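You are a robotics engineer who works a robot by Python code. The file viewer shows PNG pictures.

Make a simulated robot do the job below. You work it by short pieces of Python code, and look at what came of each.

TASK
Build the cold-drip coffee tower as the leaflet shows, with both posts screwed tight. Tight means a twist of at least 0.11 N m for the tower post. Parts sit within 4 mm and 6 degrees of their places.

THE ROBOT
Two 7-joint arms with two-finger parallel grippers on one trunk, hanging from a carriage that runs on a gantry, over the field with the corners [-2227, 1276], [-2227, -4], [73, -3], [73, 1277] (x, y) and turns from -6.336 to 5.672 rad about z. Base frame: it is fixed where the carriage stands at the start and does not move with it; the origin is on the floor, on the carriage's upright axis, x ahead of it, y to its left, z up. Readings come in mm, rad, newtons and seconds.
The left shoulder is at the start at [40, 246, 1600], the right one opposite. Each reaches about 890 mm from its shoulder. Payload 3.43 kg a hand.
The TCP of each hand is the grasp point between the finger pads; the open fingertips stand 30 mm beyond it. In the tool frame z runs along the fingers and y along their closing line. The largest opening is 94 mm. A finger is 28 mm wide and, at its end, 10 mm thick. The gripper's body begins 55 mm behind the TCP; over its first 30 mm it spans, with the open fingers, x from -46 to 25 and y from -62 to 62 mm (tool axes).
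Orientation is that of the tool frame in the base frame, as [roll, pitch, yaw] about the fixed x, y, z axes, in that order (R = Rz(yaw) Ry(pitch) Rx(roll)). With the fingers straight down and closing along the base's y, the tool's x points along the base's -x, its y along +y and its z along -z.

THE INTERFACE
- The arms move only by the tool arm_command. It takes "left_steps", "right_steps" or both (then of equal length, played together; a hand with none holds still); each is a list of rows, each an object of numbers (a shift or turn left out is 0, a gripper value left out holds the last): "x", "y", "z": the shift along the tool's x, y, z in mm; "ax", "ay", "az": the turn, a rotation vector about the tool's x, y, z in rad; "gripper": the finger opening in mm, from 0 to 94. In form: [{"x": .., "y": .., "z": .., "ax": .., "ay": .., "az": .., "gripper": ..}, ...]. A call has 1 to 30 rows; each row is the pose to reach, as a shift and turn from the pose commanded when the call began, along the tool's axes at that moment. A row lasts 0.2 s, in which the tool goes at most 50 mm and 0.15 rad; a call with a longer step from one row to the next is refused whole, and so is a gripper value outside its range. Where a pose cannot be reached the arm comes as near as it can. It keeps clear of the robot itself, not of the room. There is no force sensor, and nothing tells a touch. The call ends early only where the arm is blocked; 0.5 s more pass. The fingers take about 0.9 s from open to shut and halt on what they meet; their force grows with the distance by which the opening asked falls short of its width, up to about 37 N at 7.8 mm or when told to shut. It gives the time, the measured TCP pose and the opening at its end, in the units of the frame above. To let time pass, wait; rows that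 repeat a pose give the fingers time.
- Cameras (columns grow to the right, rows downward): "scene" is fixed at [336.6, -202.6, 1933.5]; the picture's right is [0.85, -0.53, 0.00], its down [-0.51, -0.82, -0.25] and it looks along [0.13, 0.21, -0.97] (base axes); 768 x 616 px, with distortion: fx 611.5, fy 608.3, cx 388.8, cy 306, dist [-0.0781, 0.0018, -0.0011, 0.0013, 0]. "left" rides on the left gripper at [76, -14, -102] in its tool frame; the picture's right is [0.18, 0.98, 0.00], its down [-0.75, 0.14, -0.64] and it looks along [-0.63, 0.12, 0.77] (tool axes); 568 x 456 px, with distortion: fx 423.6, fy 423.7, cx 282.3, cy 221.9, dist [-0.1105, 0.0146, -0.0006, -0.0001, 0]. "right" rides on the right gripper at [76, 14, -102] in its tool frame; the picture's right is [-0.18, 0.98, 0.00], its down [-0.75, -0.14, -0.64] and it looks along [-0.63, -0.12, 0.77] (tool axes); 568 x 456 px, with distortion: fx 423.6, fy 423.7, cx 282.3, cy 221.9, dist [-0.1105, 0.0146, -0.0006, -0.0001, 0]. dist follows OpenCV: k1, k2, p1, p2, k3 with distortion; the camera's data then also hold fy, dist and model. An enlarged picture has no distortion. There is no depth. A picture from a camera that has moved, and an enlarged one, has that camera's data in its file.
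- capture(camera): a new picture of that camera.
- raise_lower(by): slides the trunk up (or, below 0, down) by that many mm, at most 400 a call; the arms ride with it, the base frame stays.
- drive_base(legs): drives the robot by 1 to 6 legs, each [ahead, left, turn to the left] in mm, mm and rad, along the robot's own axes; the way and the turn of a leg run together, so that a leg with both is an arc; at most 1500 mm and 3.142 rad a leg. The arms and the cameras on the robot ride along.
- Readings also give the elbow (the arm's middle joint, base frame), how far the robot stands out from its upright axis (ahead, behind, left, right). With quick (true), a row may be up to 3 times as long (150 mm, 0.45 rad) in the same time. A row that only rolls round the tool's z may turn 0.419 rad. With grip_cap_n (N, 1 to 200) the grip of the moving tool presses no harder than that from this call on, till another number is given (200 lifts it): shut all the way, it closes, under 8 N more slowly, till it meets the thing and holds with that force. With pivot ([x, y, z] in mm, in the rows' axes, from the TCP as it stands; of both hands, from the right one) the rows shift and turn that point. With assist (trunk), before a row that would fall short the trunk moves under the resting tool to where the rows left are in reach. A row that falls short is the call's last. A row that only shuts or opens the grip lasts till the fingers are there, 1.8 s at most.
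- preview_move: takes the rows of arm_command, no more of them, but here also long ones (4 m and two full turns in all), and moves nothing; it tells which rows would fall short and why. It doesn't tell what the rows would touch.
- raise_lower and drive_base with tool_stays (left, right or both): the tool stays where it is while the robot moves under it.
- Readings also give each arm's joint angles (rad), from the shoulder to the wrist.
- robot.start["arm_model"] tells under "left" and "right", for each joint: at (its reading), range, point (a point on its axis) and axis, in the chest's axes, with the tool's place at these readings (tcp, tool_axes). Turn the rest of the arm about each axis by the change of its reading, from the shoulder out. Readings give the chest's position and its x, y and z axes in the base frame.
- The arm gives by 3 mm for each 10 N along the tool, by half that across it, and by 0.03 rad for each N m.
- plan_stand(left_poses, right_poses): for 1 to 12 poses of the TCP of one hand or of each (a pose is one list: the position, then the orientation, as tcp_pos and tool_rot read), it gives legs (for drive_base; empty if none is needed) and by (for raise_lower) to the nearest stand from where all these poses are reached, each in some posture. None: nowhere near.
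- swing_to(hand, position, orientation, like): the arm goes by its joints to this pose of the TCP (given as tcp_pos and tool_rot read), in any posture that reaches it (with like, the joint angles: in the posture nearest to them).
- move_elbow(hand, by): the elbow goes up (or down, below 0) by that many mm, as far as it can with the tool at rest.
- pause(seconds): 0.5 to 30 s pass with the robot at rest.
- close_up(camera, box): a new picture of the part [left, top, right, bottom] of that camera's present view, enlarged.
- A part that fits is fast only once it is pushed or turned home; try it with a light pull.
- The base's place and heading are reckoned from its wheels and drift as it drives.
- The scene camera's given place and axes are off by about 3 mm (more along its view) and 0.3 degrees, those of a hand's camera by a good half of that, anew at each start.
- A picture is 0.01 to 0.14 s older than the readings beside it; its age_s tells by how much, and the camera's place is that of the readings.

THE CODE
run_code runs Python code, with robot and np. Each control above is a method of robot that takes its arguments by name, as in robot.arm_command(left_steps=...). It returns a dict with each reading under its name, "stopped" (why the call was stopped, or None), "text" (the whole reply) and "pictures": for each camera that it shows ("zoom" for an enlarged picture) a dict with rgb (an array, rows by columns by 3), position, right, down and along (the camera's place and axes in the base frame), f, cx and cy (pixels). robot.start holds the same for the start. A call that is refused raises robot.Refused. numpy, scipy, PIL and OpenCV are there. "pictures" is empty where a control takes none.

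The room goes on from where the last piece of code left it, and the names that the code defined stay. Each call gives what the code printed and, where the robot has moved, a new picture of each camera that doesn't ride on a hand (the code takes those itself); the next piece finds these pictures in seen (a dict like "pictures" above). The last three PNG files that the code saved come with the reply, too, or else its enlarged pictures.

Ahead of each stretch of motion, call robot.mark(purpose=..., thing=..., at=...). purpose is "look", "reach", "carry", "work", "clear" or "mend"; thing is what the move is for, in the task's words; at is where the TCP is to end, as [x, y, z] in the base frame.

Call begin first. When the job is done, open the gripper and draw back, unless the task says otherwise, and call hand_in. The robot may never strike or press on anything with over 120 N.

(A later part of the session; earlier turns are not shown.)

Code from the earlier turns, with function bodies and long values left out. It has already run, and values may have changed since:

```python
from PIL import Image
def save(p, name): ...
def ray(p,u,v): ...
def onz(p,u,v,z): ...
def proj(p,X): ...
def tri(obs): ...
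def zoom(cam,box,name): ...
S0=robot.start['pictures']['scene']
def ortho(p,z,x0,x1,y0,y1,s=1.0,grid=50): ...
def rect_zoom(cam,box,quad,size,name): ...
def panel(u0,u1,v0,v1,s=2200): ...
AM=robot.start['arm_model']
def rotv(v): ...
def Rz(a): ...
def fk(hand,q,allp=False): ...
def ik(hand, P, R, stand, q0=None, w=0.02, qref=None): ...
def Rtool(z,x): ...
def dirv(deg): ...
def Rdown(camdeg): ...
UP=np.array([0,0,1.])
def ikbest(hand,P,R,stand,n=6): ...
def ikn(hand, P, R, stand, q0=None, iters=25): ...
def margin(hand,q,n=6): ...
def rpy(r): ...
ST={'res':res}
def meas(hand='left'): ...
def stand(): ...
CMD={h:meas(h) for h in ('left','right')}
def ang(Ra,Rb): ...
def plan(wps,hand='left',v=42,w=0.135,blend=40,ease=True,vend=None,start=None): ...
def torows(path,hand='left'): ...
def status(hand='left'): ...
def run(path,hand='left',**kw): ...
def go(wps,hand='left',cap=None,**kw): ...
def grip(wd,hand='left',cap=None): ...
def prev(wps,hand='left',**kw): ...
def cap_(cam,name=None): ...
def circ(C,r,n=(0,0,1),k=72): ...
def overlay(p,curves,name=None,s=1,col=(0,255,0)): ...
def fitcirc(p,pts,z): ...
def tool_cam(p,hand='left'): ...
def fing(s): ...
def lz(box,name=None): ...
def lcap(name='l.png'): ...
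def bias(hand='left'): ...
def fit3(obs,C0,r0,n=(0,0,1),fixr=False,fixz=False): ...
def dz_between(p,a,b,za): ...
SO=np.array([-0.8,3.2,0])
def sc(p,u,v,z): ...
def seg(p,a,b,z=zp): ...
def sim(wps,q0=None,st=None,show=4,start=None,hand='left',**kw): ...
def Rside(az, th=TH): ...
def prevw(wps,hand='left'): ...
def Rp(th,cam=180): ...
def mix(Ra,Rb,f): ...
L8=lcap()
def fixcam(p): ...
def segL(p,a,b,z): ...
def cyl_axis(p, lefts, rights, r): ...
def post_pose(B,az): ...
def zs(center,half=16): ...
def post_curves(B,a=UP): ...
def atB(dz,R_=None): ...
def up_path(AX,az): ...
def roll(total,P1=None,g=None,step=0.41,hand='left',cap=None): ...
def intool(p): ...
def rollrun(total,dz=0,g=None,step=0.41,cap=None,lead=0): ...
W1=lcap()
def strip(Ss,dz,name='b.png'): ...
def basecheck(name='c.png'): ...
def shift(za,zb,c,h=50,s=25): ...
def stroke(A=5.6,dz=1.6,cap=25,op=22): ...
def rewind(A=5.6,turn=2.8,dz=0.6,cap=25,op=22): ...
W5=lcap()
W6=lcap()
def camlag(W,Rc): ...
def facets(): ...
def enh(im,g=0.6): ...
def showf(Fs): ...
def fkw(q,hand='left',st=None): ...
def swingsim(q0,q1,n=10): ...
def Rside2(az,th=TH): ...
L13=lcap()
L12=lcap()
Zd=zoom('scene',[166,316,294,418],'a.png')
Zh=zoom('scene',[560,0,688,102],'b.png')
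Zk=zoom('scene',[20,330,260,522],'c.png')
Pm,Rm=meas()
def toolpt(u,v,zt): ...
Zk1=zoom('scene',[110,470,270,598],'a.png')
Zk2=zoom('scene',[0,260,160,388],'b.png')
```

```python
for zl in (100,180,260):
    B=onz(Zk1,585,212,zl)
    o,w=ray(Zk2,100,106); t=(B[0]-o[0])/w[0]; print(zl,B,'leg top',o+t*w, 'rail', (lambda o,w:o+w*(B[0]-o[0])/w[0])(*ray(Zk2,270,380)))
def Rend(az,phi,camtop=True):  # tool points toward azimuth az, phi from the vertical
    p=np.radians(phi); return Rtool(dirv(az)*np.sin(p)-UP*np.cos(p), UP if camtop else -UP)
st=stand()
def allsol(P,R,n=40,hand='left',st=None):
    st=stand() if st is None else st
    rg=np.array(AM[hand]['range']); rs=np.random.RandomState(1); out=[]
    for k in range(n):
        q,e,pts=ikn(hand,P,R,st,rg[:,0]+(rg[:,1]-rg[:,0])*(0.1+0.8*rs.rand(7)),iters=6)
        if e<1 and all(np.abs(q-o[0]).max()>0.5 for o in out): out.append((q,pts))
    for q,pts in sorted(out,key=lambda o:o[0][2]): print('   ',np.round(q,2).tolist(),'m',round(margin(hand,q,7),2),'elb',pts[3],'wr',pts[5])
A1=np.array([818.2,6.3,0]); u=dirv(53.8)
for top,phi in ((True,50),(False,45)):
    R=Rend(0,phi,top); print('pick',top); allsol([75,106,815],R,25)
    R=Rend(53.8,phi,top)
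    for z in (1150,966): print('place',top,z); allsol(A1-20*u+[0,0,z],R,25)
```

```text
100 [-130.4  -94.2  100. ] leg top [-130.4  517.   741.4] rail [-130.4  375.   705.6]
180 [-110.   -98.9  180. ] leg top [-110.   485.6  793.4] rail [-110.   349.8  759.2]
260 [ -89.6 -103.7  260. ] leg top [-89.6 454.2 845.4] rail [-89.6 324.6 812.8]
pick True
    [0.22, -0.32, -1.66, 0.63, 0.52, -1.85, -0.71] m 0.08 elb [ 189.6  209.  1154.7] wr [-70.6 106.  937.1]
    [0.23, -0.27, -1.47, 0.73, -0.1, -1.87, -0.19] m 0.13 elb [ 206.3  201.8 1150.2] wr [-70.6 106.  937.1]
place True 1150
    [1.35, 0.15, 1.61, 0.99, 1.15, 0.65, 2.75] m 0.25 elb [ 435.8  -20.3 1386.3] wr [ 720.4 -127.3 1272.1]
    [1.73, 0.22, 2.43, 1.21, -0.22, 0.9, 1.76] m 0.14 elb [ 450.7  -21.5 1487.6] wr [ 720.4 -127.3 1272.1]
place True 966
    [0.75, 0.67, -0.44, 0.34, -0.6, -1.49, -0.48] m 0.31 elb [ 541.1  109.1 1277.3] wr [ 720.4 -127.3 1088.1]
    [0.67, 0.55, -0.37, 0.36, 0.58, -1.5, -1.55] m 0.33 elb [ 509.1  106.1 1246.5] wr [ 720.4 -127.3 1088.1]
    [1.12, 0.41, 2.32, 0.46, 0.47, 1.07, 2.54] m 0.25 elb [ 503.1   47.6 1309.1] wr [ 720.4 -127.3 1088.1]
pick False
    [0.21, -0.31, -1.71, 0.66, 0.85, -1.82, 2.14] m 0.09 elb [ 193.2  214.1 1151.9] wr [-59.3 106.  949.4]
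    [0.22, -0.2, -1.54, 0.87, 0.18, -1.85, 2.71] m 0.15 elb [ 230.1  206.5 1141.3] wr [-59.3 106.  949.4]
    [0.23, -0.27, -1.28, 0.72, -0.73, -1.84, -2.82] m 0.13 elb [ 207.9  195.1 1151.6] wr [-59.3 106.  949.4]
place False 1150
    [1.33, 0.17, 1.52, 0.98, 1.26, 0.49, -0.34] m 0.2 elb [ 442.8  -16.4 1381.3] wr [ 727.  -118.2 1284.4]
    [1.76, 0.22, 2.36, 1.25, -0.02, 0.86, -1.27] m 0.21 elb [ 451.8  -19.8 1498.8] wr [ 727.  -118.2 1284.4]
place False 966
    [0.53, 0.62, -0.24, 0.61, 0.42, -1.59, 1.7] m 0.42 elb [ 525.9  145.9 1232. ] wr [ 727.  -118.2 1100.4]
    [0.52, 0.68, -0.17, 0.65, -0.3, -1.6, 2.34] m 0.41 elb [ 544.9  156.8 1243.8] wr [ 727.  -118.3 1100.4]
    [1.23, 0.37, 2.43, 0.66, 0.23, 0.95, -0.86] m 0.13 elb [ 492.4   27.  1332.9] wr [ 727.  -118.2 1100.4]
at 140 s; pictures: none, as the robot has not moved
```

```python
PHI=47; Rdk=Rend(0,PHI)
H1=np.array([95.0,106.2,804.])
corner=np.array([-14,0,30.])
Gd=np.array([H1[0]-4,H1[1],790.])-Rdk@corner; print(Gd)
P,R=CMD['left']; azc=np.degrees(np.arctan2(R[1,0],R[0,0])); print(azc)
wpa=[(P+[0,0,5]-70*dirv(azc),R,40),([450,150,1020],Rdown(0),76),([170,110,920],Rend(0,20),76),(Gd+[0,0,55],Rdk,76)]
prev(wpa,blend=60); print(prevw(wpa+[(Gd,Rdk),(Gd+[0,0,30],Rdk)]))
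qp=sim(wpa+[(Gd,Rdk)],blend=60,show=3)
st2=stand()+[0,0,140,0]
Rpl=Rend(53.8,PHI); Pl=A1-4*u+[0,0,1122+6-3]-Rpl@corner; print('place',Pl)
wpb=[([200,20,1010],Rend(5,35)),([560,-80,1100],Rend(25,35)),(Pl+[-45,-40,15],Rpl),(Pl,Rpl),(Pl-[0,0,40],Rpl)]
qq=sim(wpb,q0=qp,st=st2,start=(Gd+[0,0,140],Rdk),blend=60,show=3)
```

```text
[ 78.6 106.2 820.7]
-35.98929543408424
24 rows; left hand would fall short: row 22, 23, 24 (row 22: the arm would meet the other arm; short by 30.0 mm and 0.14 rad; no clear posture reaches the last pose from here; it does with the tool turned by [0.0, 0.524, 0.0] rad about the base axes; with assist the robot looks for a place from which the rows are in reach)
left hand would fall short: row 4, 5, 6 (row 4: the arm would meet the other arm; short by 65.0 mm and 0.314 rad; no clear posture reaches the last pose from here; it does with the tool turned by [-0.244, 0.367, -0.279] rad about the base axes; with assist the robot looks for a place from which the rows are in reach)
0 [ 895.8  146.9 1090.6] 0.0 [1.5, 1.53, -1.97, 0.86, -1.2, 0.3, -1.36] elb [ 657.7  287.8 1443.8] wr [ 895.8  146.9 1280.6]
3 [ 782.   171.2 1080.6] 0.0 [1.44, 1.85, -1.85, 1.55, -1.17, 0.04, -0.93] elb [ 641.9  394.  1458.5] wr [ 782.   171.2 1270.6]
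6 [ 659.6  163.4 1058.3] 0.0 [1.34, 1.9, -1.87, 1.98, -1.05, -0.13, -0.41] elb [ 636.8  408.3 1468.6] wr [ 659.5  163.4 1248.3]
9 [ 537.1  155.6 1035.9] 0.0 [1.21, 1.76, -1.91, 2.26, -0.96, -0.36, 0.12] elb [ 649.5  366.3 1461.4] wr [ 537.1  155.6 1225.9]
12 [ 416.5  145.  1007.6] 0.0 [1.08, 1.35, -1.92, 2.38, -1.03, -0.67, 0.75] elb [ 650.   244.3 1401.7] wr [ 408.6  145.  1197.5]
15 [300.  128.6 966.4] 0.0 [1.15, 0.58, -2.12, 2.22, -1.37, -0.75, 1.62] elb [ 510.9   45.8 1322.5] wr [ 264.7  128.6 1153.1]
18 [186.3 112.9 925.1] 0.0 [1.18, -0.05, -2.27, 1.85, -1.37, -0.46, 1.94] elb [ 313.9  -16.8 1312.9] wr [ 124.3  112.9 1104.7]
20 [127.3 108.2 899.3] 28.7 [1.11, -0.35, -2.38, 1.48, -1.42, -0.22, 1.92] elb [ 213.5    8.1 1300.5] wr [  44.5  101.5 1062.3]
21 [101.3 107.1 886.7] 90.1 [1.06, -0.35, -2.38, 1.37, -1.42, -0.21, 1.84] elb [ 212.5   16.6 1286.9] wr [  40.5   91.5 1044.3]
22 [ 81.4 106.3 867.4] 141.7 [0.98, -0.35, -2.38, 1.24, -1.42, -0.24, 1.77] elb [ 210.9   30.8 1266.9] wr [  39.    88.7 1019.7]
23 [ 78.6 106.2 835.2] 137.7 [0.81, -0.35, -2.34, 1.01, -1.42, -0.4, 1.61] elb [ 205.9   65.2 1230. ] wr [ 31.5  96.8 979.8]
24 [ 78.6 106.2 820.7] 0.0 [0.25, -0.33, -1.23, 0.61, -0.92, -1.85, 0.49] elb [ 190.8  186.7 1161.1] wr [-60.4 106.2 950.3]
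place [ 808.5   -6.9 1155.7]
0 [ 94.7  94.8 967.2] 0.0 [0.22, -0.25, -1.14, 0.76, -0.97, -1.92, 0.48] elb [ 217.8  193.9 1288.6] wr [ -40.6   93.3 1100.6]
3 [ 192.9   29.  1005.7] 0.0 [0.13, 0.11, -0.91, 1.38, -0.73, -1.94, 0.01] elb [ 337.7  228.7 1265.1] wr [  82.    20.1 1159.7]
6 [ 306.4   -9.6 1036.6] 0.0 [0.07, 0.26, -0.63, 1.56, -0.68, -1.93, -0.23] elb [ 392.1  250.  1269.6] wr [ 199.4  -30.2 1192.2]
9 [ 423.3  -42.  1065.8] 0.0 [0.06, 0.35, -0.35, 1.6, -0.62, -1.9, -0.46] elb [ 427.3  254.2 1279. ] wr [ 319.3  -74.6 1221.5]
12 [ 540.2  -71.9 1095.6] 0.0 [0.14, 0.41, -0.13, 1.49, -0.59, -1.85, -0.65] elb [ 456.7  233.  1293.9] wr [ 440.6 -116.1 1251.3]
15 [ 656.8  -64.3 1133.6] 0.0 [0.27, 0.51, -0.01, 1.28, -0.51, -1.9, -0.71] elb [ 494.1  202.1 1321.8] wr [ 561.3 -143.2 1277.6]
18 [ 770.4  -38.5 1166.2] 0.0 [0.48, 0.66, -0.06, 0.91, -0.44, -1.87, -0.71] elb [ 540.4  164.3 1374.7] wr [ 688.4 -150.6 1295.8]
21 [ 808.5   -6.9 1115.7] 0.0 [0.53, 0.7, -0.19, 0.66, -0.38, -1.63, -0.73] elb [ 548.7  157.3 1387.5] wr [ 726.4 -119.1 1245.3]
at 140 s; pictures: scene
```

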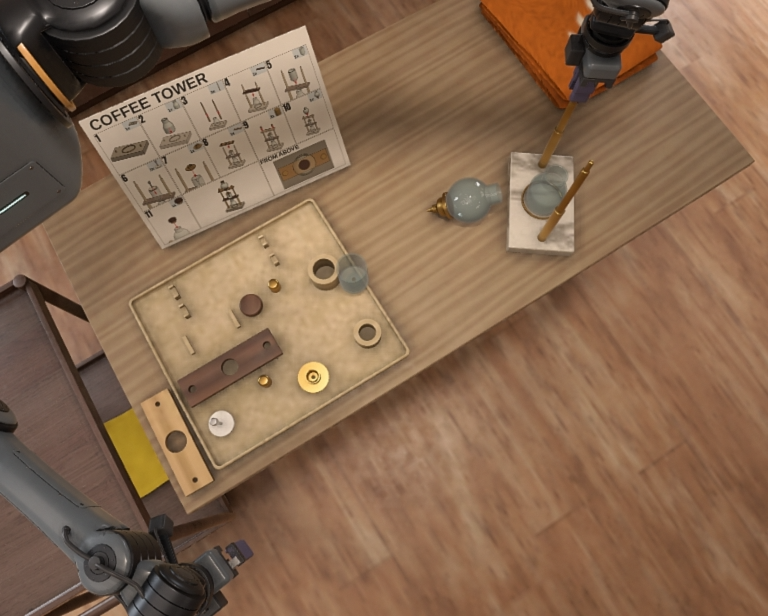

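```python
def plan2(wl,wr,**kw):
    pl=plan(wl,'left',**kw); pr=plan(wr,'right',v=30,w=0.1)
    n=max(len(pl),len(pr)); pl+= [pl[-1]]*(n-len(pl)); pr+=[pr[-1]]*(n-len(pr)); return pl,pr
PR,RR=CMD['right']; print(PR)
wr=[([-330,-190,1040],Rz(-0.6)@RR)]
sim(wr,hand='right',show=5)
for via in ([[420,240,1000],[220,200,915]],[[400,280,990],[200,220,915]]):
    wpa=[(P+[0,0,5]-70*dirv(azc),R,40),(via[0],Rdown(0),76),(via[1],Rend(0,15),76),(Gd+[0,0,55],Rdk,76)]
    pl,pr=plan2(wpa+[(Gd,Rdk)],wr,blend=60)
    print(len(pl),robot.preview_move(left_steps=torows(pl[:30]),right_steps=torows(pr[:30],'right'))['text'])
    qp=sim(wpa+[(Gd,Rdk)],blend=60,show=3)
```

```text
[  32.6 -201.8  995.1]
0 [  13.9 -201.2  997.4] 0.0 [0.23, -0.07, -0.27, 1.55, -0.01, -1.79, 0.32] elb [-126.5  129.3 1138. ] wr [  13.8 -201.3 1187.4]
5 [-173.  -195.1 1020.6] 0.0 [0.13, 0.04, 0.08, 1.76, 0.09, -1.89, 0.16] elb [-178.4  157.3 1127.4] wr [-173.1 -195.2 1210.6]
10 [-330. -190. 1040.] 0.0 [0.17, 0.13, 0.41, 1.71, 0.16, -1.93, 0.03] elb [-218.3  140.6 1135. ] wr [-330.1 -190.1 1230. ]
25 left hand would fall short: row 22, 23, 24, 25 (row 22: joint 2, 5 at its end (1 is at the shoulder); short by 43.0 mm and 0.14 rad; no clear posture reaches the last pose from here; it does with the tool turned by [-0.122, 0.192, -0.14] rad about the base axes; with assist the robot looks for a place from which the rows are in reach)
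right hand would fall short: row 12, 13, 14, 15, 16, 17, 18, 19, 20, 21, 22, 23, 24, 25 (row 12: the arm would meet the robot's body; short by 27.0 mm and 0.035 rad; another posture of the arm reaches the last pose; with assist the robot looks for a place from which the rows are in reach)
0 [ 896.1  146.8 1090.6] 0.0 [1.5, 1.53, -1.97, 0.85, -1.2, 0.3, -1.36] elb [ 657.7  287.3 1443.7] wr [ 896.1  146.8 1280.6]
3 [ 785.1  186.3 1078.8] 0.0 [1.44, 1.88, -1.86, 1.55, -1.15, 0.05, -0.96] elb [ 638.7  403.4 1460. ] wr [ 785.1  186.3 1268.8]
6 [ 666.2  203.8 1053.1] 0.0 [1.32, 1.99, -1.92, 1.99, -1.0, -0.13, -0.53] elb [ 623.8  438.1 1476.3] wr [ 666.2  203.8 1243.1]
9 [ 547.3  221.3 1027.5] 0.0 [1.2, 1.94, -2.04, 2.29, -0.81, -0.39, -0.14] elb [ 630.   423.9 1481.5] wr [ 547.3  221.3 1217.5]
12 [429.1 235.2 999.9] 0.0 [1.01, 1.63, -2.16, 2.45, -0.58, -0.75, 0.26] elb [ 654.7  335.  1441.4] wr [ 429.1  235.2 1189.9]
15 [316.6 219.3 956.1] 0.0 [0.86, 0.78, -2.05, 2.32, -1.35, -1.05, 1.51] elb [ 557.9  131.2 1278. ] wr [ 291.   219.3 1144.3]
18 [207.6 188.4 912.6] 0.0 [1.07, -0.05, -2.37, 1.96, -1.38, -0.6, 2.12] elb [ 311.5    1.9 1278.8] wr [ 149.   188.4 1093.4]
20 [140.4 147.2 892.9] 29.0 [1.06, -0.35, -2.42, 1.54, -1.42, -0.25, 2.01] elb [ 213.4   16.1 1287.1] wr [  56.   138.7 1054.3]
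21 [107.1 125.1 883.6] 89.4 [1.04, -0.35, -2.4, 1.39, -1.42, -0.22, 1.88] elb [ 212.4   20.5 1280.9] wr [  44.5  107.5 1039.6]
22 [ 82.1 108.5 866.6] 141.3 [0.97, -0.35, -2.39, 1.24, -1.42, -0.24, 1.77] elb [ 210.8   31.7 1265.8] wr [  39.3   90.7 1018.6]
23 [ 78.6 106.2 835. ] 137.7 [0.81, -0.35, -2.34, 1.0, -1.42, -0.4, 1.61] elb [ 205.9   65.6 1229.6] wr [ 31.4  96.9 979.4]
24 [ 78.6 106.2 820.7] 0.0 [0.25, -0.33, -1.23, 0.61, -0.92, -1.85, 0.49] elb [ 190.7  186.7 1161.1] wr [-60.4 106.2 950.3]
26 left hand would fall short: row 22, 23, 24, 25, 26 (row 22: joint 2, 5 at its end (1 is at the shoulder); short by 11.0 mm and 0.035 rad; no clear posture reaches the last pose from here; it does with the tool turned by [-0.122, 0.192, -0.14] rad about the base axes; with assist the robot looks for a place from which the rows are in reach)
right hand would fall short: row 12, 13, 14, 15, 16, 17, 18, 19, 20, 21, 22, 23, 24, 25, 26 (row 12: the arm would meet the robot's body; short by 27.0 mm and 0.035 rad; another posture of the arm reaches the last pose; with assist the robot looks for a place from which the rows are in reach)
0 [ 896.3  146.6 1090.5] 0.0 [1.5, 1.52, -1.97, 0.85, -1.2, 0.3, -1.36] elb [ 657.7  286.9 1443.6] wr [ 896.3  146.6 1280.5]
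3 [ 787.9  191.4 1078.6] 0.0 [1.43, 1.89, -1.86, 1.55, -1.15, 0.05, -0.99] elb [ 637.9  405.7 1460.5] wr [ 787.9  191.4 1268.6]
6 [ 672.3  217.8 1052.2] 0.0 [1.32, 2.02, -1.93, 1.98, -0.98, -0.12, -0.59] elb [ 619.   447.5 1479. ] wr [ 672.3  217.8 1242.2]
9 [ 556.8  244.2 1025.8] 0.0 [1.2, 2.01, -2.08, 2.28, -0.77, -0.38, -0.27] elb [ 619.4  445.1 1489.1] wr [ 556.7  244.2 1215.8]
12 [441.2 270.  999.3] 0.0 [1.01, 1.76, -2.3, 2.45, -0.4, -0.73, -0.03] elb [ 647.6  374.2 1462.3] wr [ 441.2  270.  1189.3]
15 [329.5 258.9 963.6] 0.0 [0.67, 1.05, -1.97, 2.4, -0.97, -1.18, 0.99] elb [ 609.1  214.  1300.7] wr [ 312.   258.9 1152.8]
18 [221.3 223.7 923.2] 0.0 [1.04, 0.01, -2.4, 2.09, -1.38, -0.74, 2.18] elb [ 332.9    9.6 1267.6] wr [ 176.9  223.7 1107.9]
21 [130.7 155.  892.6] 39.1 [1.05, -0.35, -2.41, 1.54, -1.42, -0.26, 2.02] elb [ 212.9   18.7 1283.4] wr [  52.2  143.6 1054. ]
22 [102.4 128.5 883.4] 94.5 [1.03, -0.35, -2.39, 1.39, -1.42, -0.22, 1.88] elb [ 212.2   21.7 1279.2] wr [  42.7  109.8 1039.4]
23 [ 81.4 108.8 866.2] 141.8 [0.97, -0.35, -2.39, 1.24, -1.42, -0.24, 1.77] elb [ 210.8   32.2 1265.2] wr [  39.    91.  1018.2]
24 [ 78.6 106.2 834.9] 137.6 [0.81, -0.35, -2.34, 1.0, -1.42, -0.4, 1.61] elb [ 205.8   65.9 1229.3] wr [ 31.4  96.9 979.1]
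25 [ 78.6 106.2 820.7] 0.0 [0.25, -0.33, -1.23, 0.61, -0.92, -1.85, 0.49] elb [ 190.7  186.7 1161.1] wr [-60.4 106.2 950.3]
at 140 s; pictures: scene
```

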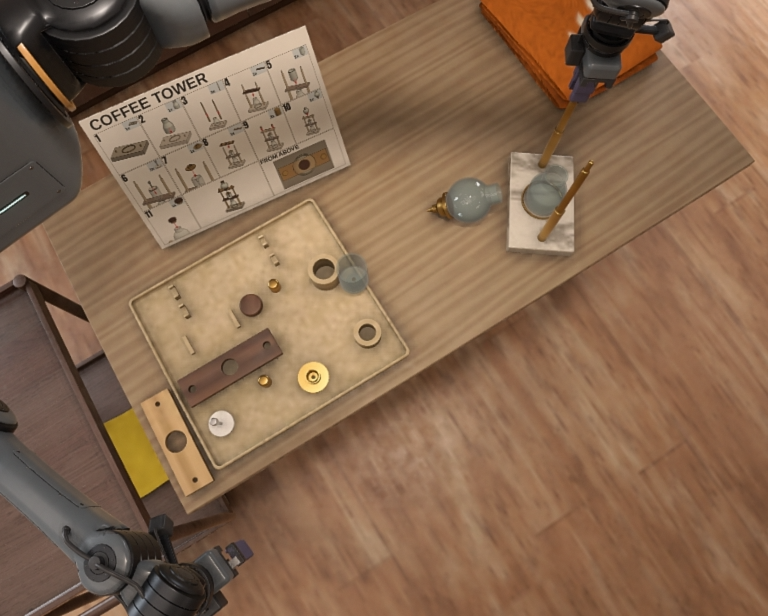

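```python
def Rflat(az,side=+1): return Rtool(dirv(az),dirv(az+90*side))   # pointing to az, camera to the left (+1) or right (-1)
CT=np.array([865.,71.,0]); nz=323.8
for cam in (180,0):
    print('right pick',cam); allsol([125,106,820],Rdown(cam),12,hand='right')
for side in (1,-1):
    print('handover',side); allsol([260,-190,1020],Rflat(270,side),20)
    for z in (1135,951): print('place',side,z); allsol(CT+35*u-30*dirv(nz)+[0,0,z],Rflat(nz,side),20)
```

```text
right pick 180
    [0.39, 0.16, -1.45, 1.4, -1.0, -1.08, 0.93] m 0.47 elb [-178.8   97.2 1147. ] wr [ 124.9  105.9 1010. ]
    [-0.05, 0.16, -1.05, 1.51, -0.15, -1.35, -0.25] m 0.56 elb [-196.4  230.8 1119.9] wr [ 124.9  106.1 1010. ]
    [-0.19, 0.02, -0.99, 1.47, 0.59, -1.3, -1.05] m 0.42 elb [-158.2  282.  1122.8] wr [ 125.   106.1 1010. ]
    [-0.32, -0.2, -0.77, 1.4, 0.97, -1.12, -1.65] m 0.2 elb [ -91.3  325.1 1141.7] wr [ 125.1  106.1 1010. ]
right pick 0
    [0.76, 0.04, -1.96, 1.4, -0.99, -0.73, -1.72] m 0.44 elb [-128.8   10.7 1204.6] wr [ 124.9  105.9 1010. ]
    [0.15, 0.18, -1.17, 1.45, -0.74, -1.27, -2.7] m 0.3 elb [-195.3  167.5 1126. ] wr [ 124.9  106.  1010. ]
    [-0.12, 0.11, -1.03, 1.51, 0.23, -1.34, 2.5] m 0.5 elb [-183.9  257.  1120. ] wr [ 124.9  106.1 1010. ]
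    [-0.33, -0.21, -0.76, 1.4, 0.98, -1.11, 1.47] m 0.19 elb [ -88.2  326.8 1142.9] wr [ 125.   106.1 1010. ]
handover 1
    [0.5, 0.52, -1.68, 1.45, 1.27, -0.33, -0.83] m 0.2 elb [ 475.1  163.6 1185.3] wr [ 260.    0. 1020.]
    [0.1, 0.44, -1.03, 1.54, 0.88, -0.02, -1.1] m 0.58 elb [ 442.3  258.2 1144.1] wr [ 260.    0. 1020.]
    [-0.17, 0.19, -0.52, 1.6, 0.44, 0.16, -1.41] m 0.59 elb [ 363.7  325.3 1123.8] wr [ 260.    0. 1020.]
    [-0.28, -0.18, -0.05, 1.61, -0.12, 0.21, -1.79] m 0.22 elb [ 248.3  344.6 1130.6] wr [ 260.    0. 1020.]
place 1 1135
    [-0.75, 1.53, -0.69, 1.51, 1.42, -0.78, 0.04] m 0.05 elb [ 652.3  336.4 1416.8] wr [ 708.1  229.1 1135. ]
    [-0.85, 0.66, 0.49, 1.66, 0.62, -0.12, -0.6] m 0.3 elb [ 516.1  490.7 1268.6] wr [ 708.1  229.2 1135. ]
    [-0.12, 0.07, 1.27, 1.68, -0.45, -0.06, -1.39] m 0.47 elb [ 365.8  328.5 1124.5] wr [ 708.1  229.2 1135. ]
    [0.48, 0.07, 1.91, 1.59, -1.05, -0.38, -1.86] m 0.41 elb [ 387.5  153.1 1155.7] wr [ 708.1  229.2 1135. ]
    [1.62, 0.77, 2.5, 1.68, 0.38, -1.63, 1.8] m 0.06 elb [ 592.8   90.5 1444.5] wr [ 708.1  229.2 1135. ]
place 1 951
    [-0.02, 0.9, -1.3, 0.61, 1.2, -0.57, 0.33] m 0.27 elb [ 562.2  316.6 1223.9] wr [708.1 229.2 951. ]
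    [-0.3, 0.65, -0.14, 0.8, 0.93, 0.18, -0.29] m 0.54 elb [ 512.2  364.3 1189.8] wr [708.1 229.2 951. ]
    [-0.32, 0.45, 0.39, 0.95, 0.52, 0.43, -0.74] m 0.83 elb [ 466.5  375.2 1165.1] wr [708.1 229.2 951. ]
    [-0.04, 0.2, 1.26, 0.95, -0.49, 0.44, -1.68] m 0.6 elb [ 412.4  305.3 1132.7] wr [708.1 229.2 951. ]
    [0.33, 0.31, 2.2, 0.66, -1.13, -0.17, -2.5] m 0.33 elb [ 454.6  222.6 1155. ] wr [708.1 229.2 951. ]
handover -1
    [0.49, 0.52, -1.67, 1.45, 1.26, -0.32, 2.3] m 0.2 elb [ 475.   165.5 1184.4] wr [ 260.    0. 1020.]
    [0.16, 0.47, -1.14, 1.52, 0.96, -0.06, 2.1] m 0.51 elb [ 452.3  242.2 1150.4] wr [ 260.    0. 1020.]
    [-0.18, 0.17, -0.49, 1.6, 0.41, 0.17, 1.72] m 0.58 elb [ 357.9  328.  1123.4] wr [ 260.    0. 1020.]
    [-0.28, -0.2, -0.02, 1.61, -0.16, 0.21, 1.33] m 0.2 elb [ 241.7  343.6 1131.9] wr [ 260.    0. 1020.]
place -1 1135
    [-0.47, 0.25, 0.91, 1.69, 0.01, -0.0, 2.09] m 0.65 elb [ 408.7  431.7 1163.3] wr [ 708.1  229.2 1135. ]
    [0.08, 0.03, 1.48, 1.65, -0.66, -0.14, 1.59] m 0.43 elb [ 361.1  267.  1122.5] wr [ 708.1  229.2 1135. ]
    [1.5, 0.78, 2.44, 1.6, 1.01, -1.65, -1.83] m 0.12 elb [ 594.7   96.9 1418.5] wr [ 708.1  229.2 1135. ]
place -1 951
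    [0.01, 0.91, -1.41, 0.61, 1.2, -0.65, -2.77] m 0.23 elb [ 565.8  312.  1227.2] wr [708.1 229.2 951. ]
    [-0.3, 0.64, -0.1, 0.81, 0.91, 0.2, 2.82] m 0.18 elb [ 509.5  365.8 1188.4] wr [708.1 229.2 951. ]
    [-0.28, 0.36, 0.61, 0.99, 0.28, 0.49, 2.17] m 0.76 elb [ 444.6  368.5 1153.2] wr [708.1 229.2 951. ]
    [0.03, 0.19, 1.4, 0.91, -0.64, 0.38, 1.31] m 0.6 elb [ 414.6  288.3 1133. ] wr [708.1 229.2 951. ]
    [0.25, 0.26, 1.95, 0.73, -1.04, 0.04, 0.82] m 0.43 elb [ 440.8  237.6 1146.3] wr [708.1 229.2 951. ]
at 140 s; pictures: none, as the robot has not moved
```

```python
print('filter',sc(S0,221,423,790))
RH=Rflat(270,1)
wl=[(P+[0,0,5]-70*dirv(azc),R,40),([600,90,1070],mix(Rdown(0),RH,0.45),40),([260,-95,1018.5],RH,40)]
wr=[([100,20,950],Rdown(160),76),([125,106,885],Rdown(180),76)]
pl,pr=plan2(wl,wr,blend=60)
print(len(pl),robot.preview_move(left_steps=torows(pl[:30]),right_steps=torows(pr[:30],'right'))['text'])
ql=sim(wl,blend=60,show=3); qr=sim(wr,hand='right',show=5)
Pp=CT+35*u-28*dirv(nz); RP=Rflat(nz,1)
wc=[([560,0,1120],Rflat(295,1)),(Pp+[0,0,1160]-110*dirv(nz),RP),(Pp+[0,0,1150],RP),(Pp+[0,0,951],RP)]
q=sim(wc,q0=ql,start=(np.array([260,-172,1018.5]),RH),show=3)
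```

```text
filter [108.3  25.1 790. ]
20 every row is in reach
0 [ 896.4  146.5 1090.5] 0.0 [1.49, 1.52, -1.97, 0.85, -1.2, 0.3, -1.36] elb [ 657.7  286.7 1443.6] wr [ 896.4  146.6 1280.5]
3 [ 794.   155.1 1088.3] 0.0 [1.5, 1.89, -1.88, 1.51, -1.06, 0.16, -0.96] elb [ 636.9  408.5 1455.5] wr [ 801.8  187.  1275.4]
6 [ 688.   119.5 1078.3] 0.0 [1.55, 2.11, -2.04, 1.93, -0.69, 0.05, -0.58] elb [ 603.9  474.2 1447.6] wr [ 697.7  204.7 1247.8]
9 [ 582.2   79.1 1067. ] 0.0 [1.62, 2.17, -2.39, 2.19, -0.17, -0.17, -0.47] elb [ 588.   494.7 1427.4] wr [ 582.2  208.9 1205.7]
12 [ 477.1   23.1 1051.4] 0.0 [0.99, 1.48, -2.4, 2.21, 0.96, -0.39, -0.57] elb [ 654.6  299.9 1411.5] wr [ 477.1  184.9 1151. ]
15 [ 372.1  -34.  1035.5] 0.0 [0.51, 1.03, -1.97, 2.02, 1.36, -0.4, -0.88] elb [ 601.3  237.2 1278.6] wr [ 372.   148.3 1088.9]
18 [ 272.3  -88.3 1020.4] 0.0 [0.22, 0.65, -1.55, 1.71, 1.32, -0.16, -1.03] elb [ 504.1  248.3 1177.6] wr [ 272.2  101.6 1026.3]
19 [ 260.   -95.  1018.5] 0.0 [0.17, 0.6, -1.47, 1.67, 1.28, -0.1, -1.05] elb [ 487.9  256.4 1166.4] wr [ 260.    95.  1018.5]
0 [  36.4 -189.3  992.6] 0.0 [0.22, -0.08, -0.32, 1.54, -0.04, -1.78, 0.3] elb [-121.   134.  1137.3] wr [  36.3 -189.4 1182.6]
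5 [ 74.5 -63.9 967.1] 0.0 [-0.03, -0.02, -0.51, 1.78, -0.19, -1.76, 0.01] elb [-146.6  219.6 1120. ] wr [  74.5  -63.9 1157.1]
10 [114.5  69.8 912.3] 0.0 [-0.13, 0.13, -0.84, 1.79, -0.34, -1.61, -0.13] elb [-193.6  253.5 1120.3] wr [ 114.4   69.9 1102.4]
12 [125. 106. 885.] 0.0 [-0.1, 0.17, -0.97, 1.72, -0.36, -1.53, -0.11] elb [-203.2  243.2 1120.6] wr [ 124.9  106.  1075. ]
0 [ 277.5 -162.  1024.4] 0.0 [0.24, 0.57, -1.36, 1.58, 1.15, -0.16, -0.98] elb [ 482.5  229.8 1167.7] wr [ 272.6   28.  1024.4]
3 [ 382.3 -101.9 1059.9] 0.0 [0.02, 0.79, -1.17, 1.84, 1.22, -0.15, -1.03] elb [ 539.6  299.2 1201.2] wr [ 348.7   85.1 1059.9]
6 [ 487.2  -41.8 1095.4] 0.0 [-0.26, 1.0, -0.93, 2.0, 1.3, -0.16, -0.96] elb [ 583.2  356.9 1256.9] wr [ 425.5  138.  1095.4]
9 [ 589.1   24.5 1125.4] 0.0 [-0.7, 1.13, -0.53, 2.06, 1.37, -0.2, -0.81] elb [ 605.2  406.9 1319.1] wr [ 497.2  190.9 1125.4]
12 [ 684.4  104.9 1143.2] 6.1 [-1.1, 1.09, -0.13, 2.01, 1.42, -0.26, -0.66] elb [ 599.   453.6 1358.9] wr [ 556.3  244.  1139.3]
13 [ 716.2  131.7 1149.2] 25.6 [-1.1, 1.04, -0.08, 1.95, 1.42, -0.29, -0.62] elb [ 589.9  464.7 1352.7] wr [ 573.7  252.  1132.3]
14 [ 748.   158.3 1155. ] 42.5 [-1.1, 1.0, -0.04, 1.88, 1.42, -0.32, -0.58] elb [ 583.2  472.3 1348.4] wr [ 593.9  260.7 1126.6]
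15 [ 780.4  168.3 1157.8] 0.0 [-1.05, 0.46, 0.54, 1.97, 0.67, -0.11, -0.72] elb [ 452.5  552.7 1289.5] wr [ 627.1  280.5 1157.8]
18 [ 861.6  116.9 1125.6] 0.0 [-0.76, 0.56, 0.55, 1.64, 0.5, -0.05, -0.7] elb [ 489.6  484.7 1239. ] wr [ 708.2  229.1 1125.6]
21 [ 863.1  115.8 1001.4] 0.0 [-0.47, 0.49, 0.38, 1.19, 0.55, 0.25, -0.71] elb [ 474.6  417.3 1185.2] wr [ 709.7  228.  1001.4]
23 [863.1 115.8 951. ] 0.0 [-0.32, 0.47, 0.35, 0.93, 0.56, 0.42, -0.7] elb [ 471.5  373.7 1167.2] wr [709.7 228.  951. ]
at 140 s; pictures: scene
```

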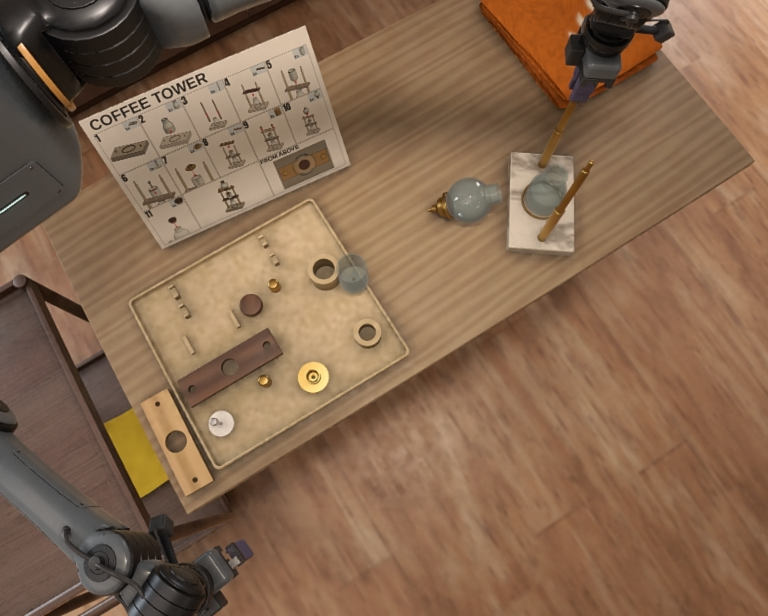

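```python
def run2(pl,pr,**kw):
    assert len(pl)<=30
    r=robot.arm_command(left_steps=torows(pl,'left'),right_steps=torows(pr,'right'),**kw); ST['res']=r
    CMD['left']=(pl[-1][0].copy(),pl[-1][1].copy()); CMD['right']=(pr[-1][0].copy(),pr[-1][1].copy())
    status('left'); status('right')
    if r['stopped']: print(r['text']); raise RuntimeError('stopped')
CAMT_R=np.array([76.,14,-102]); DCR=np.zeros(3)
def fixcamR(p):
    P,R=meas('right'); q=dict(p); pos=(p['position']+P+R@CAMT_R)/2
    q['pose']=(pos-R@CAMT_R,R); q['position']=pos+R@DCR; return q
def rz(box,name=None):
    z=robot.close_up(camera='right',box=[int(b) for b in box])['pictures']['zoom']
    if name: save(z,name)
    return fixcamR(z)
def rcap(name='r.png'): return fixcamR(cap_('right',name))
robot.mark(purpose='clear', thing='tower post', at=[856,176,1094])
grip(34)
robot.mark(purpose='reach', thing='dark shelf', at=[125,106,820])
wl=[(P+[0,0,5]-70*dirv(azc),R,40),([600,90,1070],mix(Rdown(0),RH,0.45),40),([470,20,1050],mix(Rdown(0),RH,0.66),40)]
pl,pr=plan2(wl,wr,blend=60)
print(len(pl),robot.preview_move(left_steps=torows(pl),right_steps=torows(pr,'right'))['text'])
run2(pl,pr)
R3=rcap(); Rd=rz([130,0,450,260],'a.png')
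```

```text
t=141.3 stop=None tcp=[ 912.5  136.3 1088.1] d=[-0.1  1.5 -1. ] drot(mrad)=[0.3 4.8 1.1] grip=34.5 q=[1.46, 1.4, -2.05, 0.66, -1.17, 0.44, -1.4] elbow=[ 653.7  244.2 1434. ] chestz=1459.0
17 every row is in reach
t=146.5 stop=None tcp=[ 470.3   21.6 1050.7] d=[0.3 1.6 0.7] drot(mrad)=[-1.9 -2.   6. ] grip=40.7 q=[0.71, 1.46, -2.13, 2.2, 0.99, -0.39, -0.61] elbow=[ 652.4  301.5 1403.7] chestz=1459.7
t=146.5 stop=None tcp=[125.8 105.  883.2] d=[ 0.8 -1.  -1.8] drot(mrad)=[-5.6  1.  -0.6] grip=76.0 q=[-0.08, 0.16, -0.97, 1.7, -0.48, -1.52, 0.0] elbow=[-199.6  236.1 1119.8] chestz=1459.7
at 146 s; pictures: scene, r.png, a.png
```

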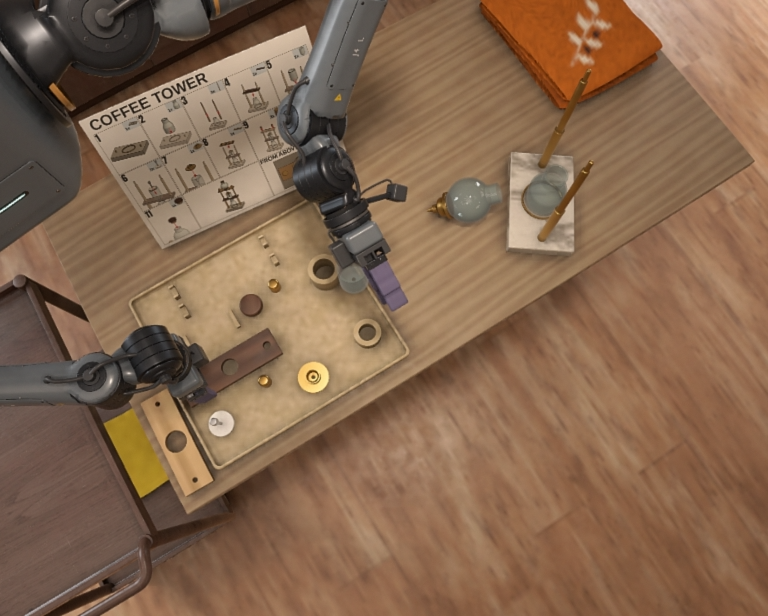

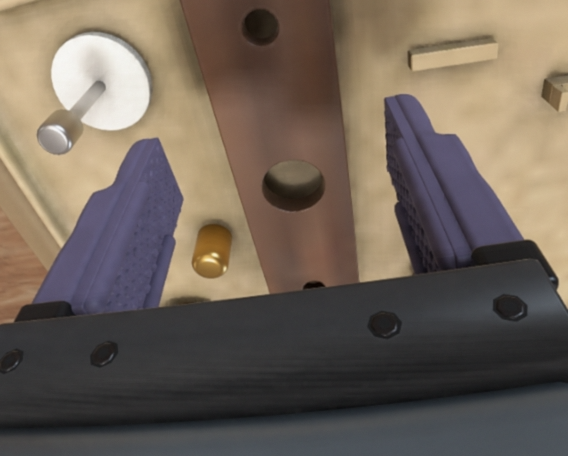

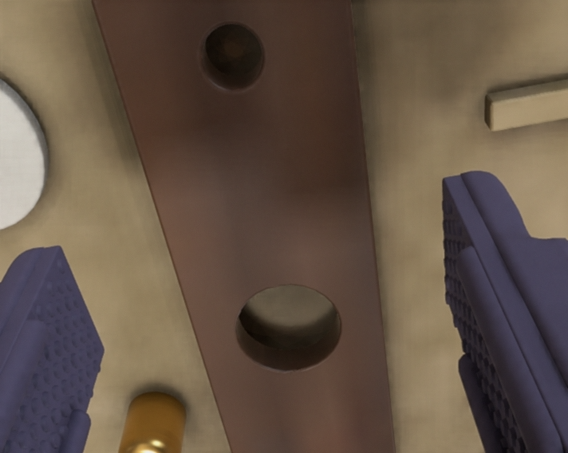

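```python
Ra=rz([110,125,225,217],'a.png'); Rb2=rz([345,85,460,177],'b.png'); Rf=rz([20,20,200,164],'c.png'); Rc2=rz([165,210,260,286],'d.png')
Pm,Rm=meas('right'); CAMR_R=Rm.T@np.stack([R3['right'],R3['down'],R3['along']],1)
for z in (795,800,805):
    a=fitcirc(Rd,[(199,55),(232,21),(266,55),(233,92),(209,31),(257,80)],z); c=fitcirc(Rd,[(236,328),(288,284),(342,325),(290,371),(250,297),(328,358)],z)
    print(z,a,c,np.linalg.norm(a[0]-c[0]),segL(Rd,(93,3),(352,3),z),segL(Rd,(231,450),(396,450),z))
Image.fromarray(np.hstack([Ra['rgb'],Rb2['rgb']])).save('a.png')
Image.fromarray(np.hstack([Rf['rgb'],Rc2['rgb']])).save('b.png')
import os; os.remove('c.png'); os.remove('d.png')
```

```text
795 (array([ 96.4,  99.8, 795. ]), 8.36, 0.17) (array([181.6, 100. , 795. ]), 17.52, 0.27) 85.15560637044297 (array([ 84. , 100.1, 795. ]), 61.5) (array([238.1,  99.9, 795. ]), 61.49)
800 (array([ 95.2, 100.3, 800. ]), 8.14, 0.17) (array([178.1, 100.5, 800. ]), 17.06, 0.26) 82.91817892534044 (array([ 83.1, 100.6, 800. ]), 59.88) (array([233.1, 100.4, 800. ]), 59.88)
805 (array([ 94. , 100.8, 805. ]), 7.92, 0.16) (array([174.6, 101. , 805. ]), 16.6, 0.26) 80.68075148023838 (array([ 82.1, 101.1, 805. ]), 58.27) (array([228.1, 100.9, 805. ]), 58.26)
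at 146 s; pictures: a.png, b.png
```

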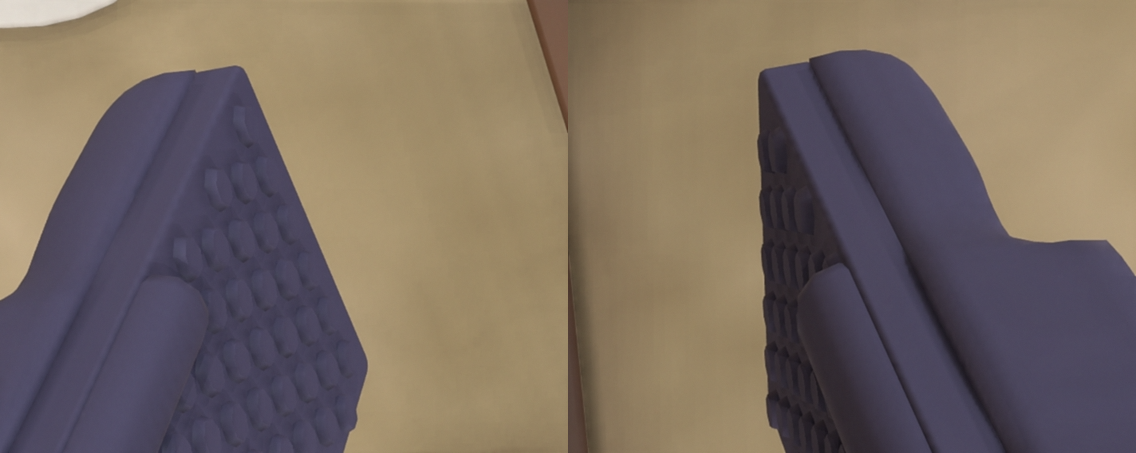

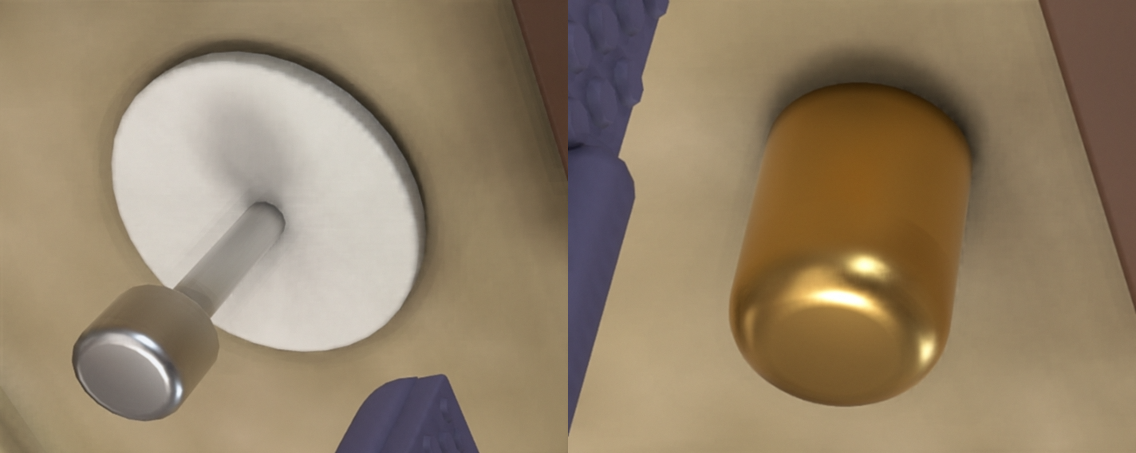

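```python
def intoolR(p):
    q=dict(p); q['position']=CAMT_R+DCR; q['right'],q['down'],q['along']=CAMR_R.T; return q
cs=np.array([onz(intoolR(Ra),242,65,30),onz(intoolR(Ra),368,362,30),onz(intoolR(Rb2),192,70,30),onz(intoolR(Rb2),200,405,30)]); print(cs,cs.mean(0))
DCR=np.array([-(cs[0,0]+cs[1,0]+cs[2,0]*2-28)/4,-cs[:,1].mean()-0.45,0]); print(DCR)
for p in (Rd,Rf,Rc2): p['position']=p['position']+Rm@DCR
for z in (805,806):
    a=fitcirc(Rd,[(199,55),(232,21),(266,55),(233,92),(209,31),(257,80)],z); c=fitcirc(Rd,[(236,328),(288,284),(342,325),(290,371),(250,297),(328,358)],z); print(a,c)
# filter and cap
for zf in (786,790):
    d=fitcirc(Rf,[(111,165),(150,85),(230,52),(330,100),(400,180),(418,250),(380,325),(305,351),(140,250)],zf+4); print('disc',d)
    o,w=ray(Rf,121,375); t=(d[0][:2]-o[:2])@w[:2]/(w[:2]@w[:2]); print('knob top',o+t*w)
print(fitcirc(Rf,[(72,358),(85,395),(145,420),(180,400),(110,332),(160,345)],846))
print('cap',fitcirc(Rc2,[(205,125),(240,92),(290,82),(360,103),(403,150)],788))
print('left view of shelf edge',onz(fixcam(L8['raw']|{k:L8[k] for k in L8 if k not in ('position',)}) if False else L8,36,147,805), onz(L13,455,300,805))
```

```text
[[ 13.7 -41.9  30. ]
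 [-13.7 -41.7  30. ]
 [ 14.   36.9  30. ]
 [-13.6  36.7  30. ]] [ 0.1 -2.5 30. ]
[-0.  2.  0.]
(array([ 94. , 102.8, 805. ]), 7.92, 0.16) (array([174.7, 103. , 805. ]), 16.6, 0.26)
(array([ 93.8, 102.9, 806. ]), 7.88, 0.16) (array([174. , 103.1, 806. ]), 16.51, 0.26)
disc (array([108.2,  19.1, 790. ]), 24.26, 1.06)
knob top [108.   19.  844.5]
disc (array([107. ,  21.2, 794. ]), 23.76, 1.03)
knob top [106.8  21.1 847.4]
(array([107.7,  20.8, 846. ]), 6.74, 0.53)
cap (array([215.8,  46.2, 788. ]), 10.96, 0.2)
left view of shelf edge [271.1 134.2 805. ] [ 84.4 135.6 805. ]
at 146 s; pictures: none, as the robot has not moved
```

```python
go([([124.3,104,824],Rdown(180),74)],hand='right',v=25)
grip(0,'right',cap=25)
R4=rcap(); Rd2=rz([150,40,450,290],'a.png')
```

```text
t=147.8 stop=None tcp=[125.2 103.2 822.4] d=[ 0.9 -0.8 -1.6] drot(mrad)=[2.6 0.  0.6] grip=73.9 q=[0.01, 0.17, -1.06, 1.49, -0.41, -1.34, 0.02] elbow=[-198.1  211.2 1122.4] chestz=1459.7
t=149.2 stop=None tcp=[125.3 103.3 822.4] d=[ 1.  -0.7 -1.6] drot(mrad)=[ 2.6 -2.   0.6] grip=57.3 q=[0.01, 0.17, -1.06, 1.49, -0.41, -1.34, 0.02] elbow=[-198.1  211.2 1122.4] chestz=1459.7
at 149 s; pictures: scene, r.png, a.png
```

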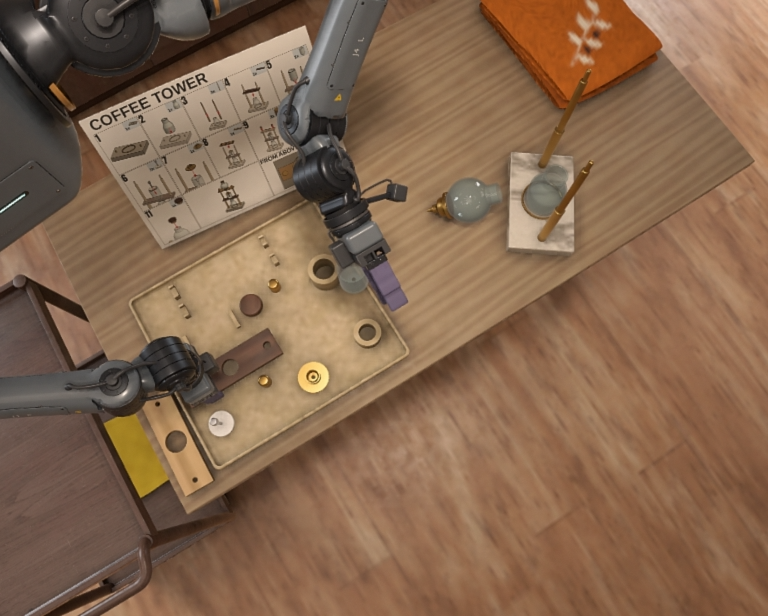

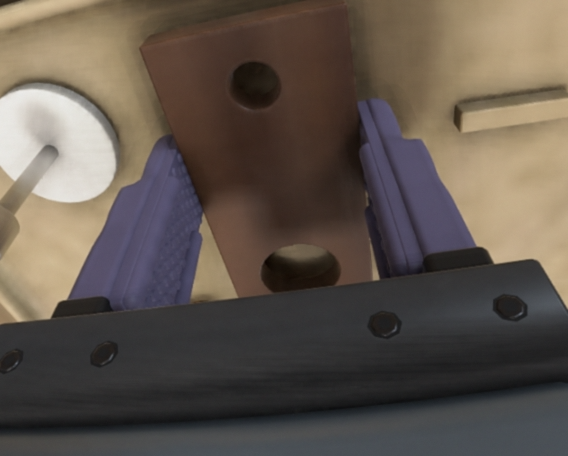

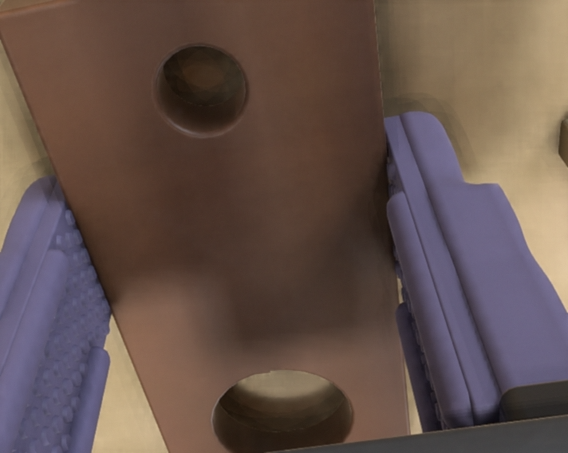

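```python
PR,RR=CMD['right']
HR=np.array([175,-190,1040.])
wr=[(PR+[0,0,95],RR),(HR,RR)]
wl=[([260,-100,1018],RH,40)]
pr=plan(wr,'right',blend=50); pl=plan(wl,'left',v=24,w=0.1)
n=max(len(pl),len(pr)); pl=[(CMD['left'][0],CMD['left'][1],40)]*(n+1-len(pl))+pl; pr+=[pr[-1]]*(n+1-len(pr))
for (a,Ra_,_),(b,Rb_,_) in zip(pl,pr):
    pts=np.array([a+Ra_@np.array(v) for v in [(x,y,z) for x in(-46,25) for y in (-62,62) for z in (-55,-120,-190)]+[(x,y,30) for x in (-14,14) for y in (-30,30)]+[(0,0,0)]])
    lo=b+[-48,-29,-28]; hi=b+[149,29,-16]; d=np.linalg.norm(np.maximum(0,np.maximum(lo-pts,pts-hi)),axis=1).min(); print(round(d),end=' ')
print(len(pl),robot.preview_move(left_steps=torows(pl),right_steps=torows(pr,'right'))['text'])
```

```text
248 209 167 130 97 66 50 30 1 17 38 42 39 13 every row is in reach
at 149 s; pictures: scene
```

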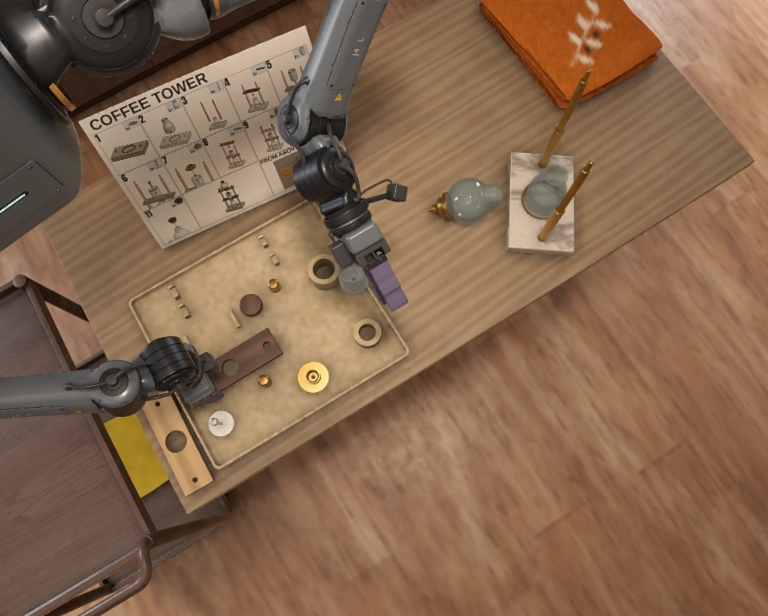

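```python
pr=plan(wr,'right',blend=50); pl=plan(wl,'left',v=36,w=0.12)
n=len(pr)+3; pl=[(CMD['left'][0],CMD['left'][1],40)]*(n-len(pl))+pl; pr+=[pr[-1]]*(n-len(pr))
ds=[]
for (a,Ra_,_),(b,Rb_,_) in zip(pl,pr):
    pts=np.array([a+Ra_@np.array(v) for v in [(x,y,z) for x in(-46,25) for y in (-62,62) for z in (-55,-120,-190)]+[(x,y,z) for x in (-14,14) for y in (-30,30) for z in (30,-10)]+[(0,0,0)]])
    lo=b+[-48,-29,-28]; hi=b+[149,29,-16]; ds.append(round(np.linalg.norm(np.maximum(0,np.maximum(lo-pts,pts-hi)),axis=1).min()))
t=robot.preview_move(left_steps=torows(pl),right_steps=torows(pr,'right'))['text']; print(ds,t)
assert min(ds)>30 and 'every row' in t
robot.mark(purpose='carry', thing='dark shelf', at=[175,-190,1040])
run2(pl,pr)
L16=lcap(); Ld=lz([130,0,450,290],'a.png')
```

```text
[248, 219, 196, 179, 170, 170, 151, 118, 91, 77, 73, 67, 54, 43, 39] every row is in reach
t=154.8 stop=None tcp=[ 258.6  -99.2 1018.3] d=[-1.4  0.8  0.3] drot(mrad)=[ 0.2 -1.   3. ] grip=40.7 q=[0.16, 0.59, -1.44, 1.66, 1.26, -0.1, -1.05] elbow=[ 485.   255.2 1165.8] chestz=1459.8
t=154.8 stop=None tcp=[ 176.7 -189.9 1040.6] d=[1.7 0.1 0.6] drot(mrad)=[0.6 0.  0.6] grip=57.3 q=[1.46, -0.1, -1.96, 1.09, -1.18, 0.07, 1.34] elbow=[ -71.5  -85.6 1411.2] chestz=1459.8
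at 155 s; pictures: scene, l.png, a.png
```

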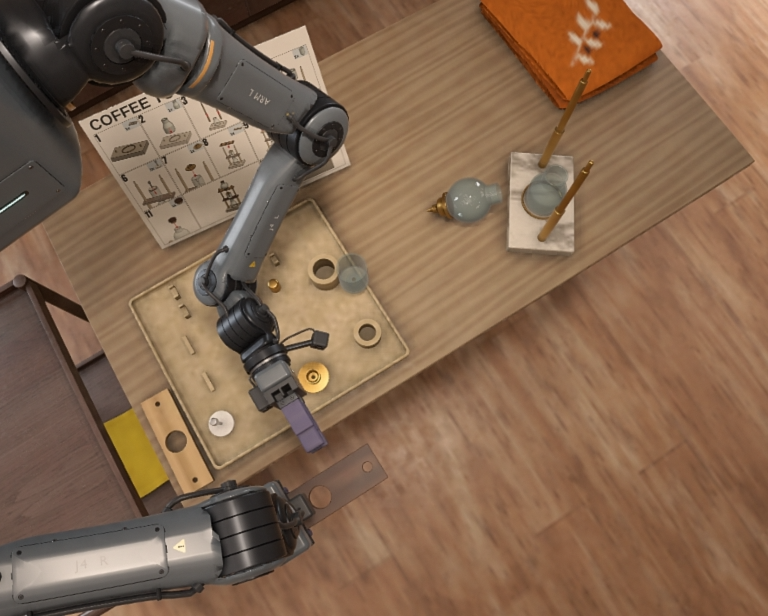

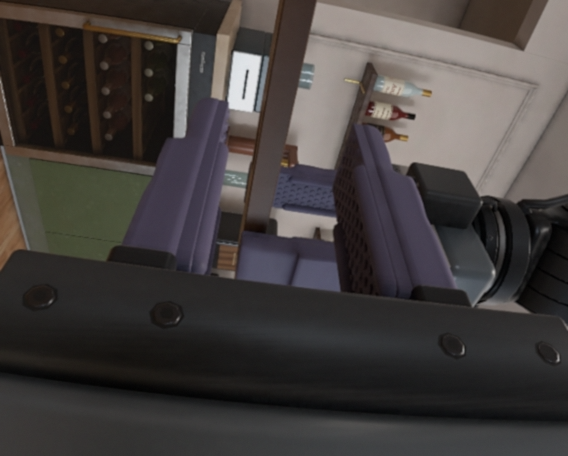

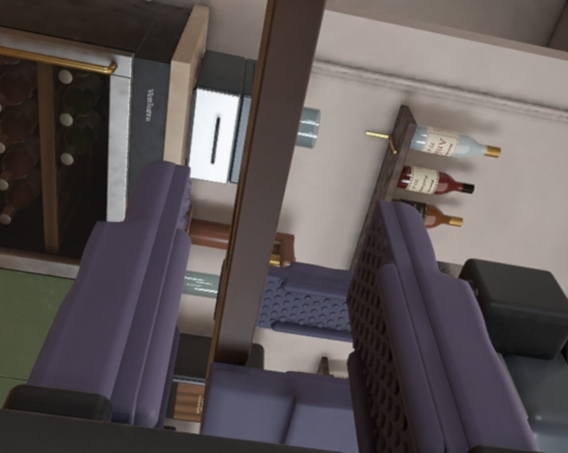

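```python
def onplane(p,u,v,n,d):
    o,w=ray(p,u,v); n=np.array(n,float); return o+w*(d-o@n)/(w@n)
Zs=zoom('scene',[285,430,400,525],'b.png')
for y in (-158,-161):
    print(y,[onplane(Ld,*c,[0,1,0],y) for c in ((326,3),(273,3),(247,366),(217,361))])
print(Ld['pose'][0])
```

```text
-158 [array([ 305.5, -158. , 1021.9]), array([ 303.3, -158. , 1010.1]), array([ 193.8, -158. , 1021.9]), array([ 194.2, -158. , 1011.6])]
-161 [array([ 305. , -161. , 1022.2]), array([ 302.7, -161. , 1010.2]), array([ 191.2, -161. , 1022.2]), array([ 191.6, -161. , 1011.8])]
[ 259.7  -99.1 1018.4]
at 155 s; pictures: b.png
```

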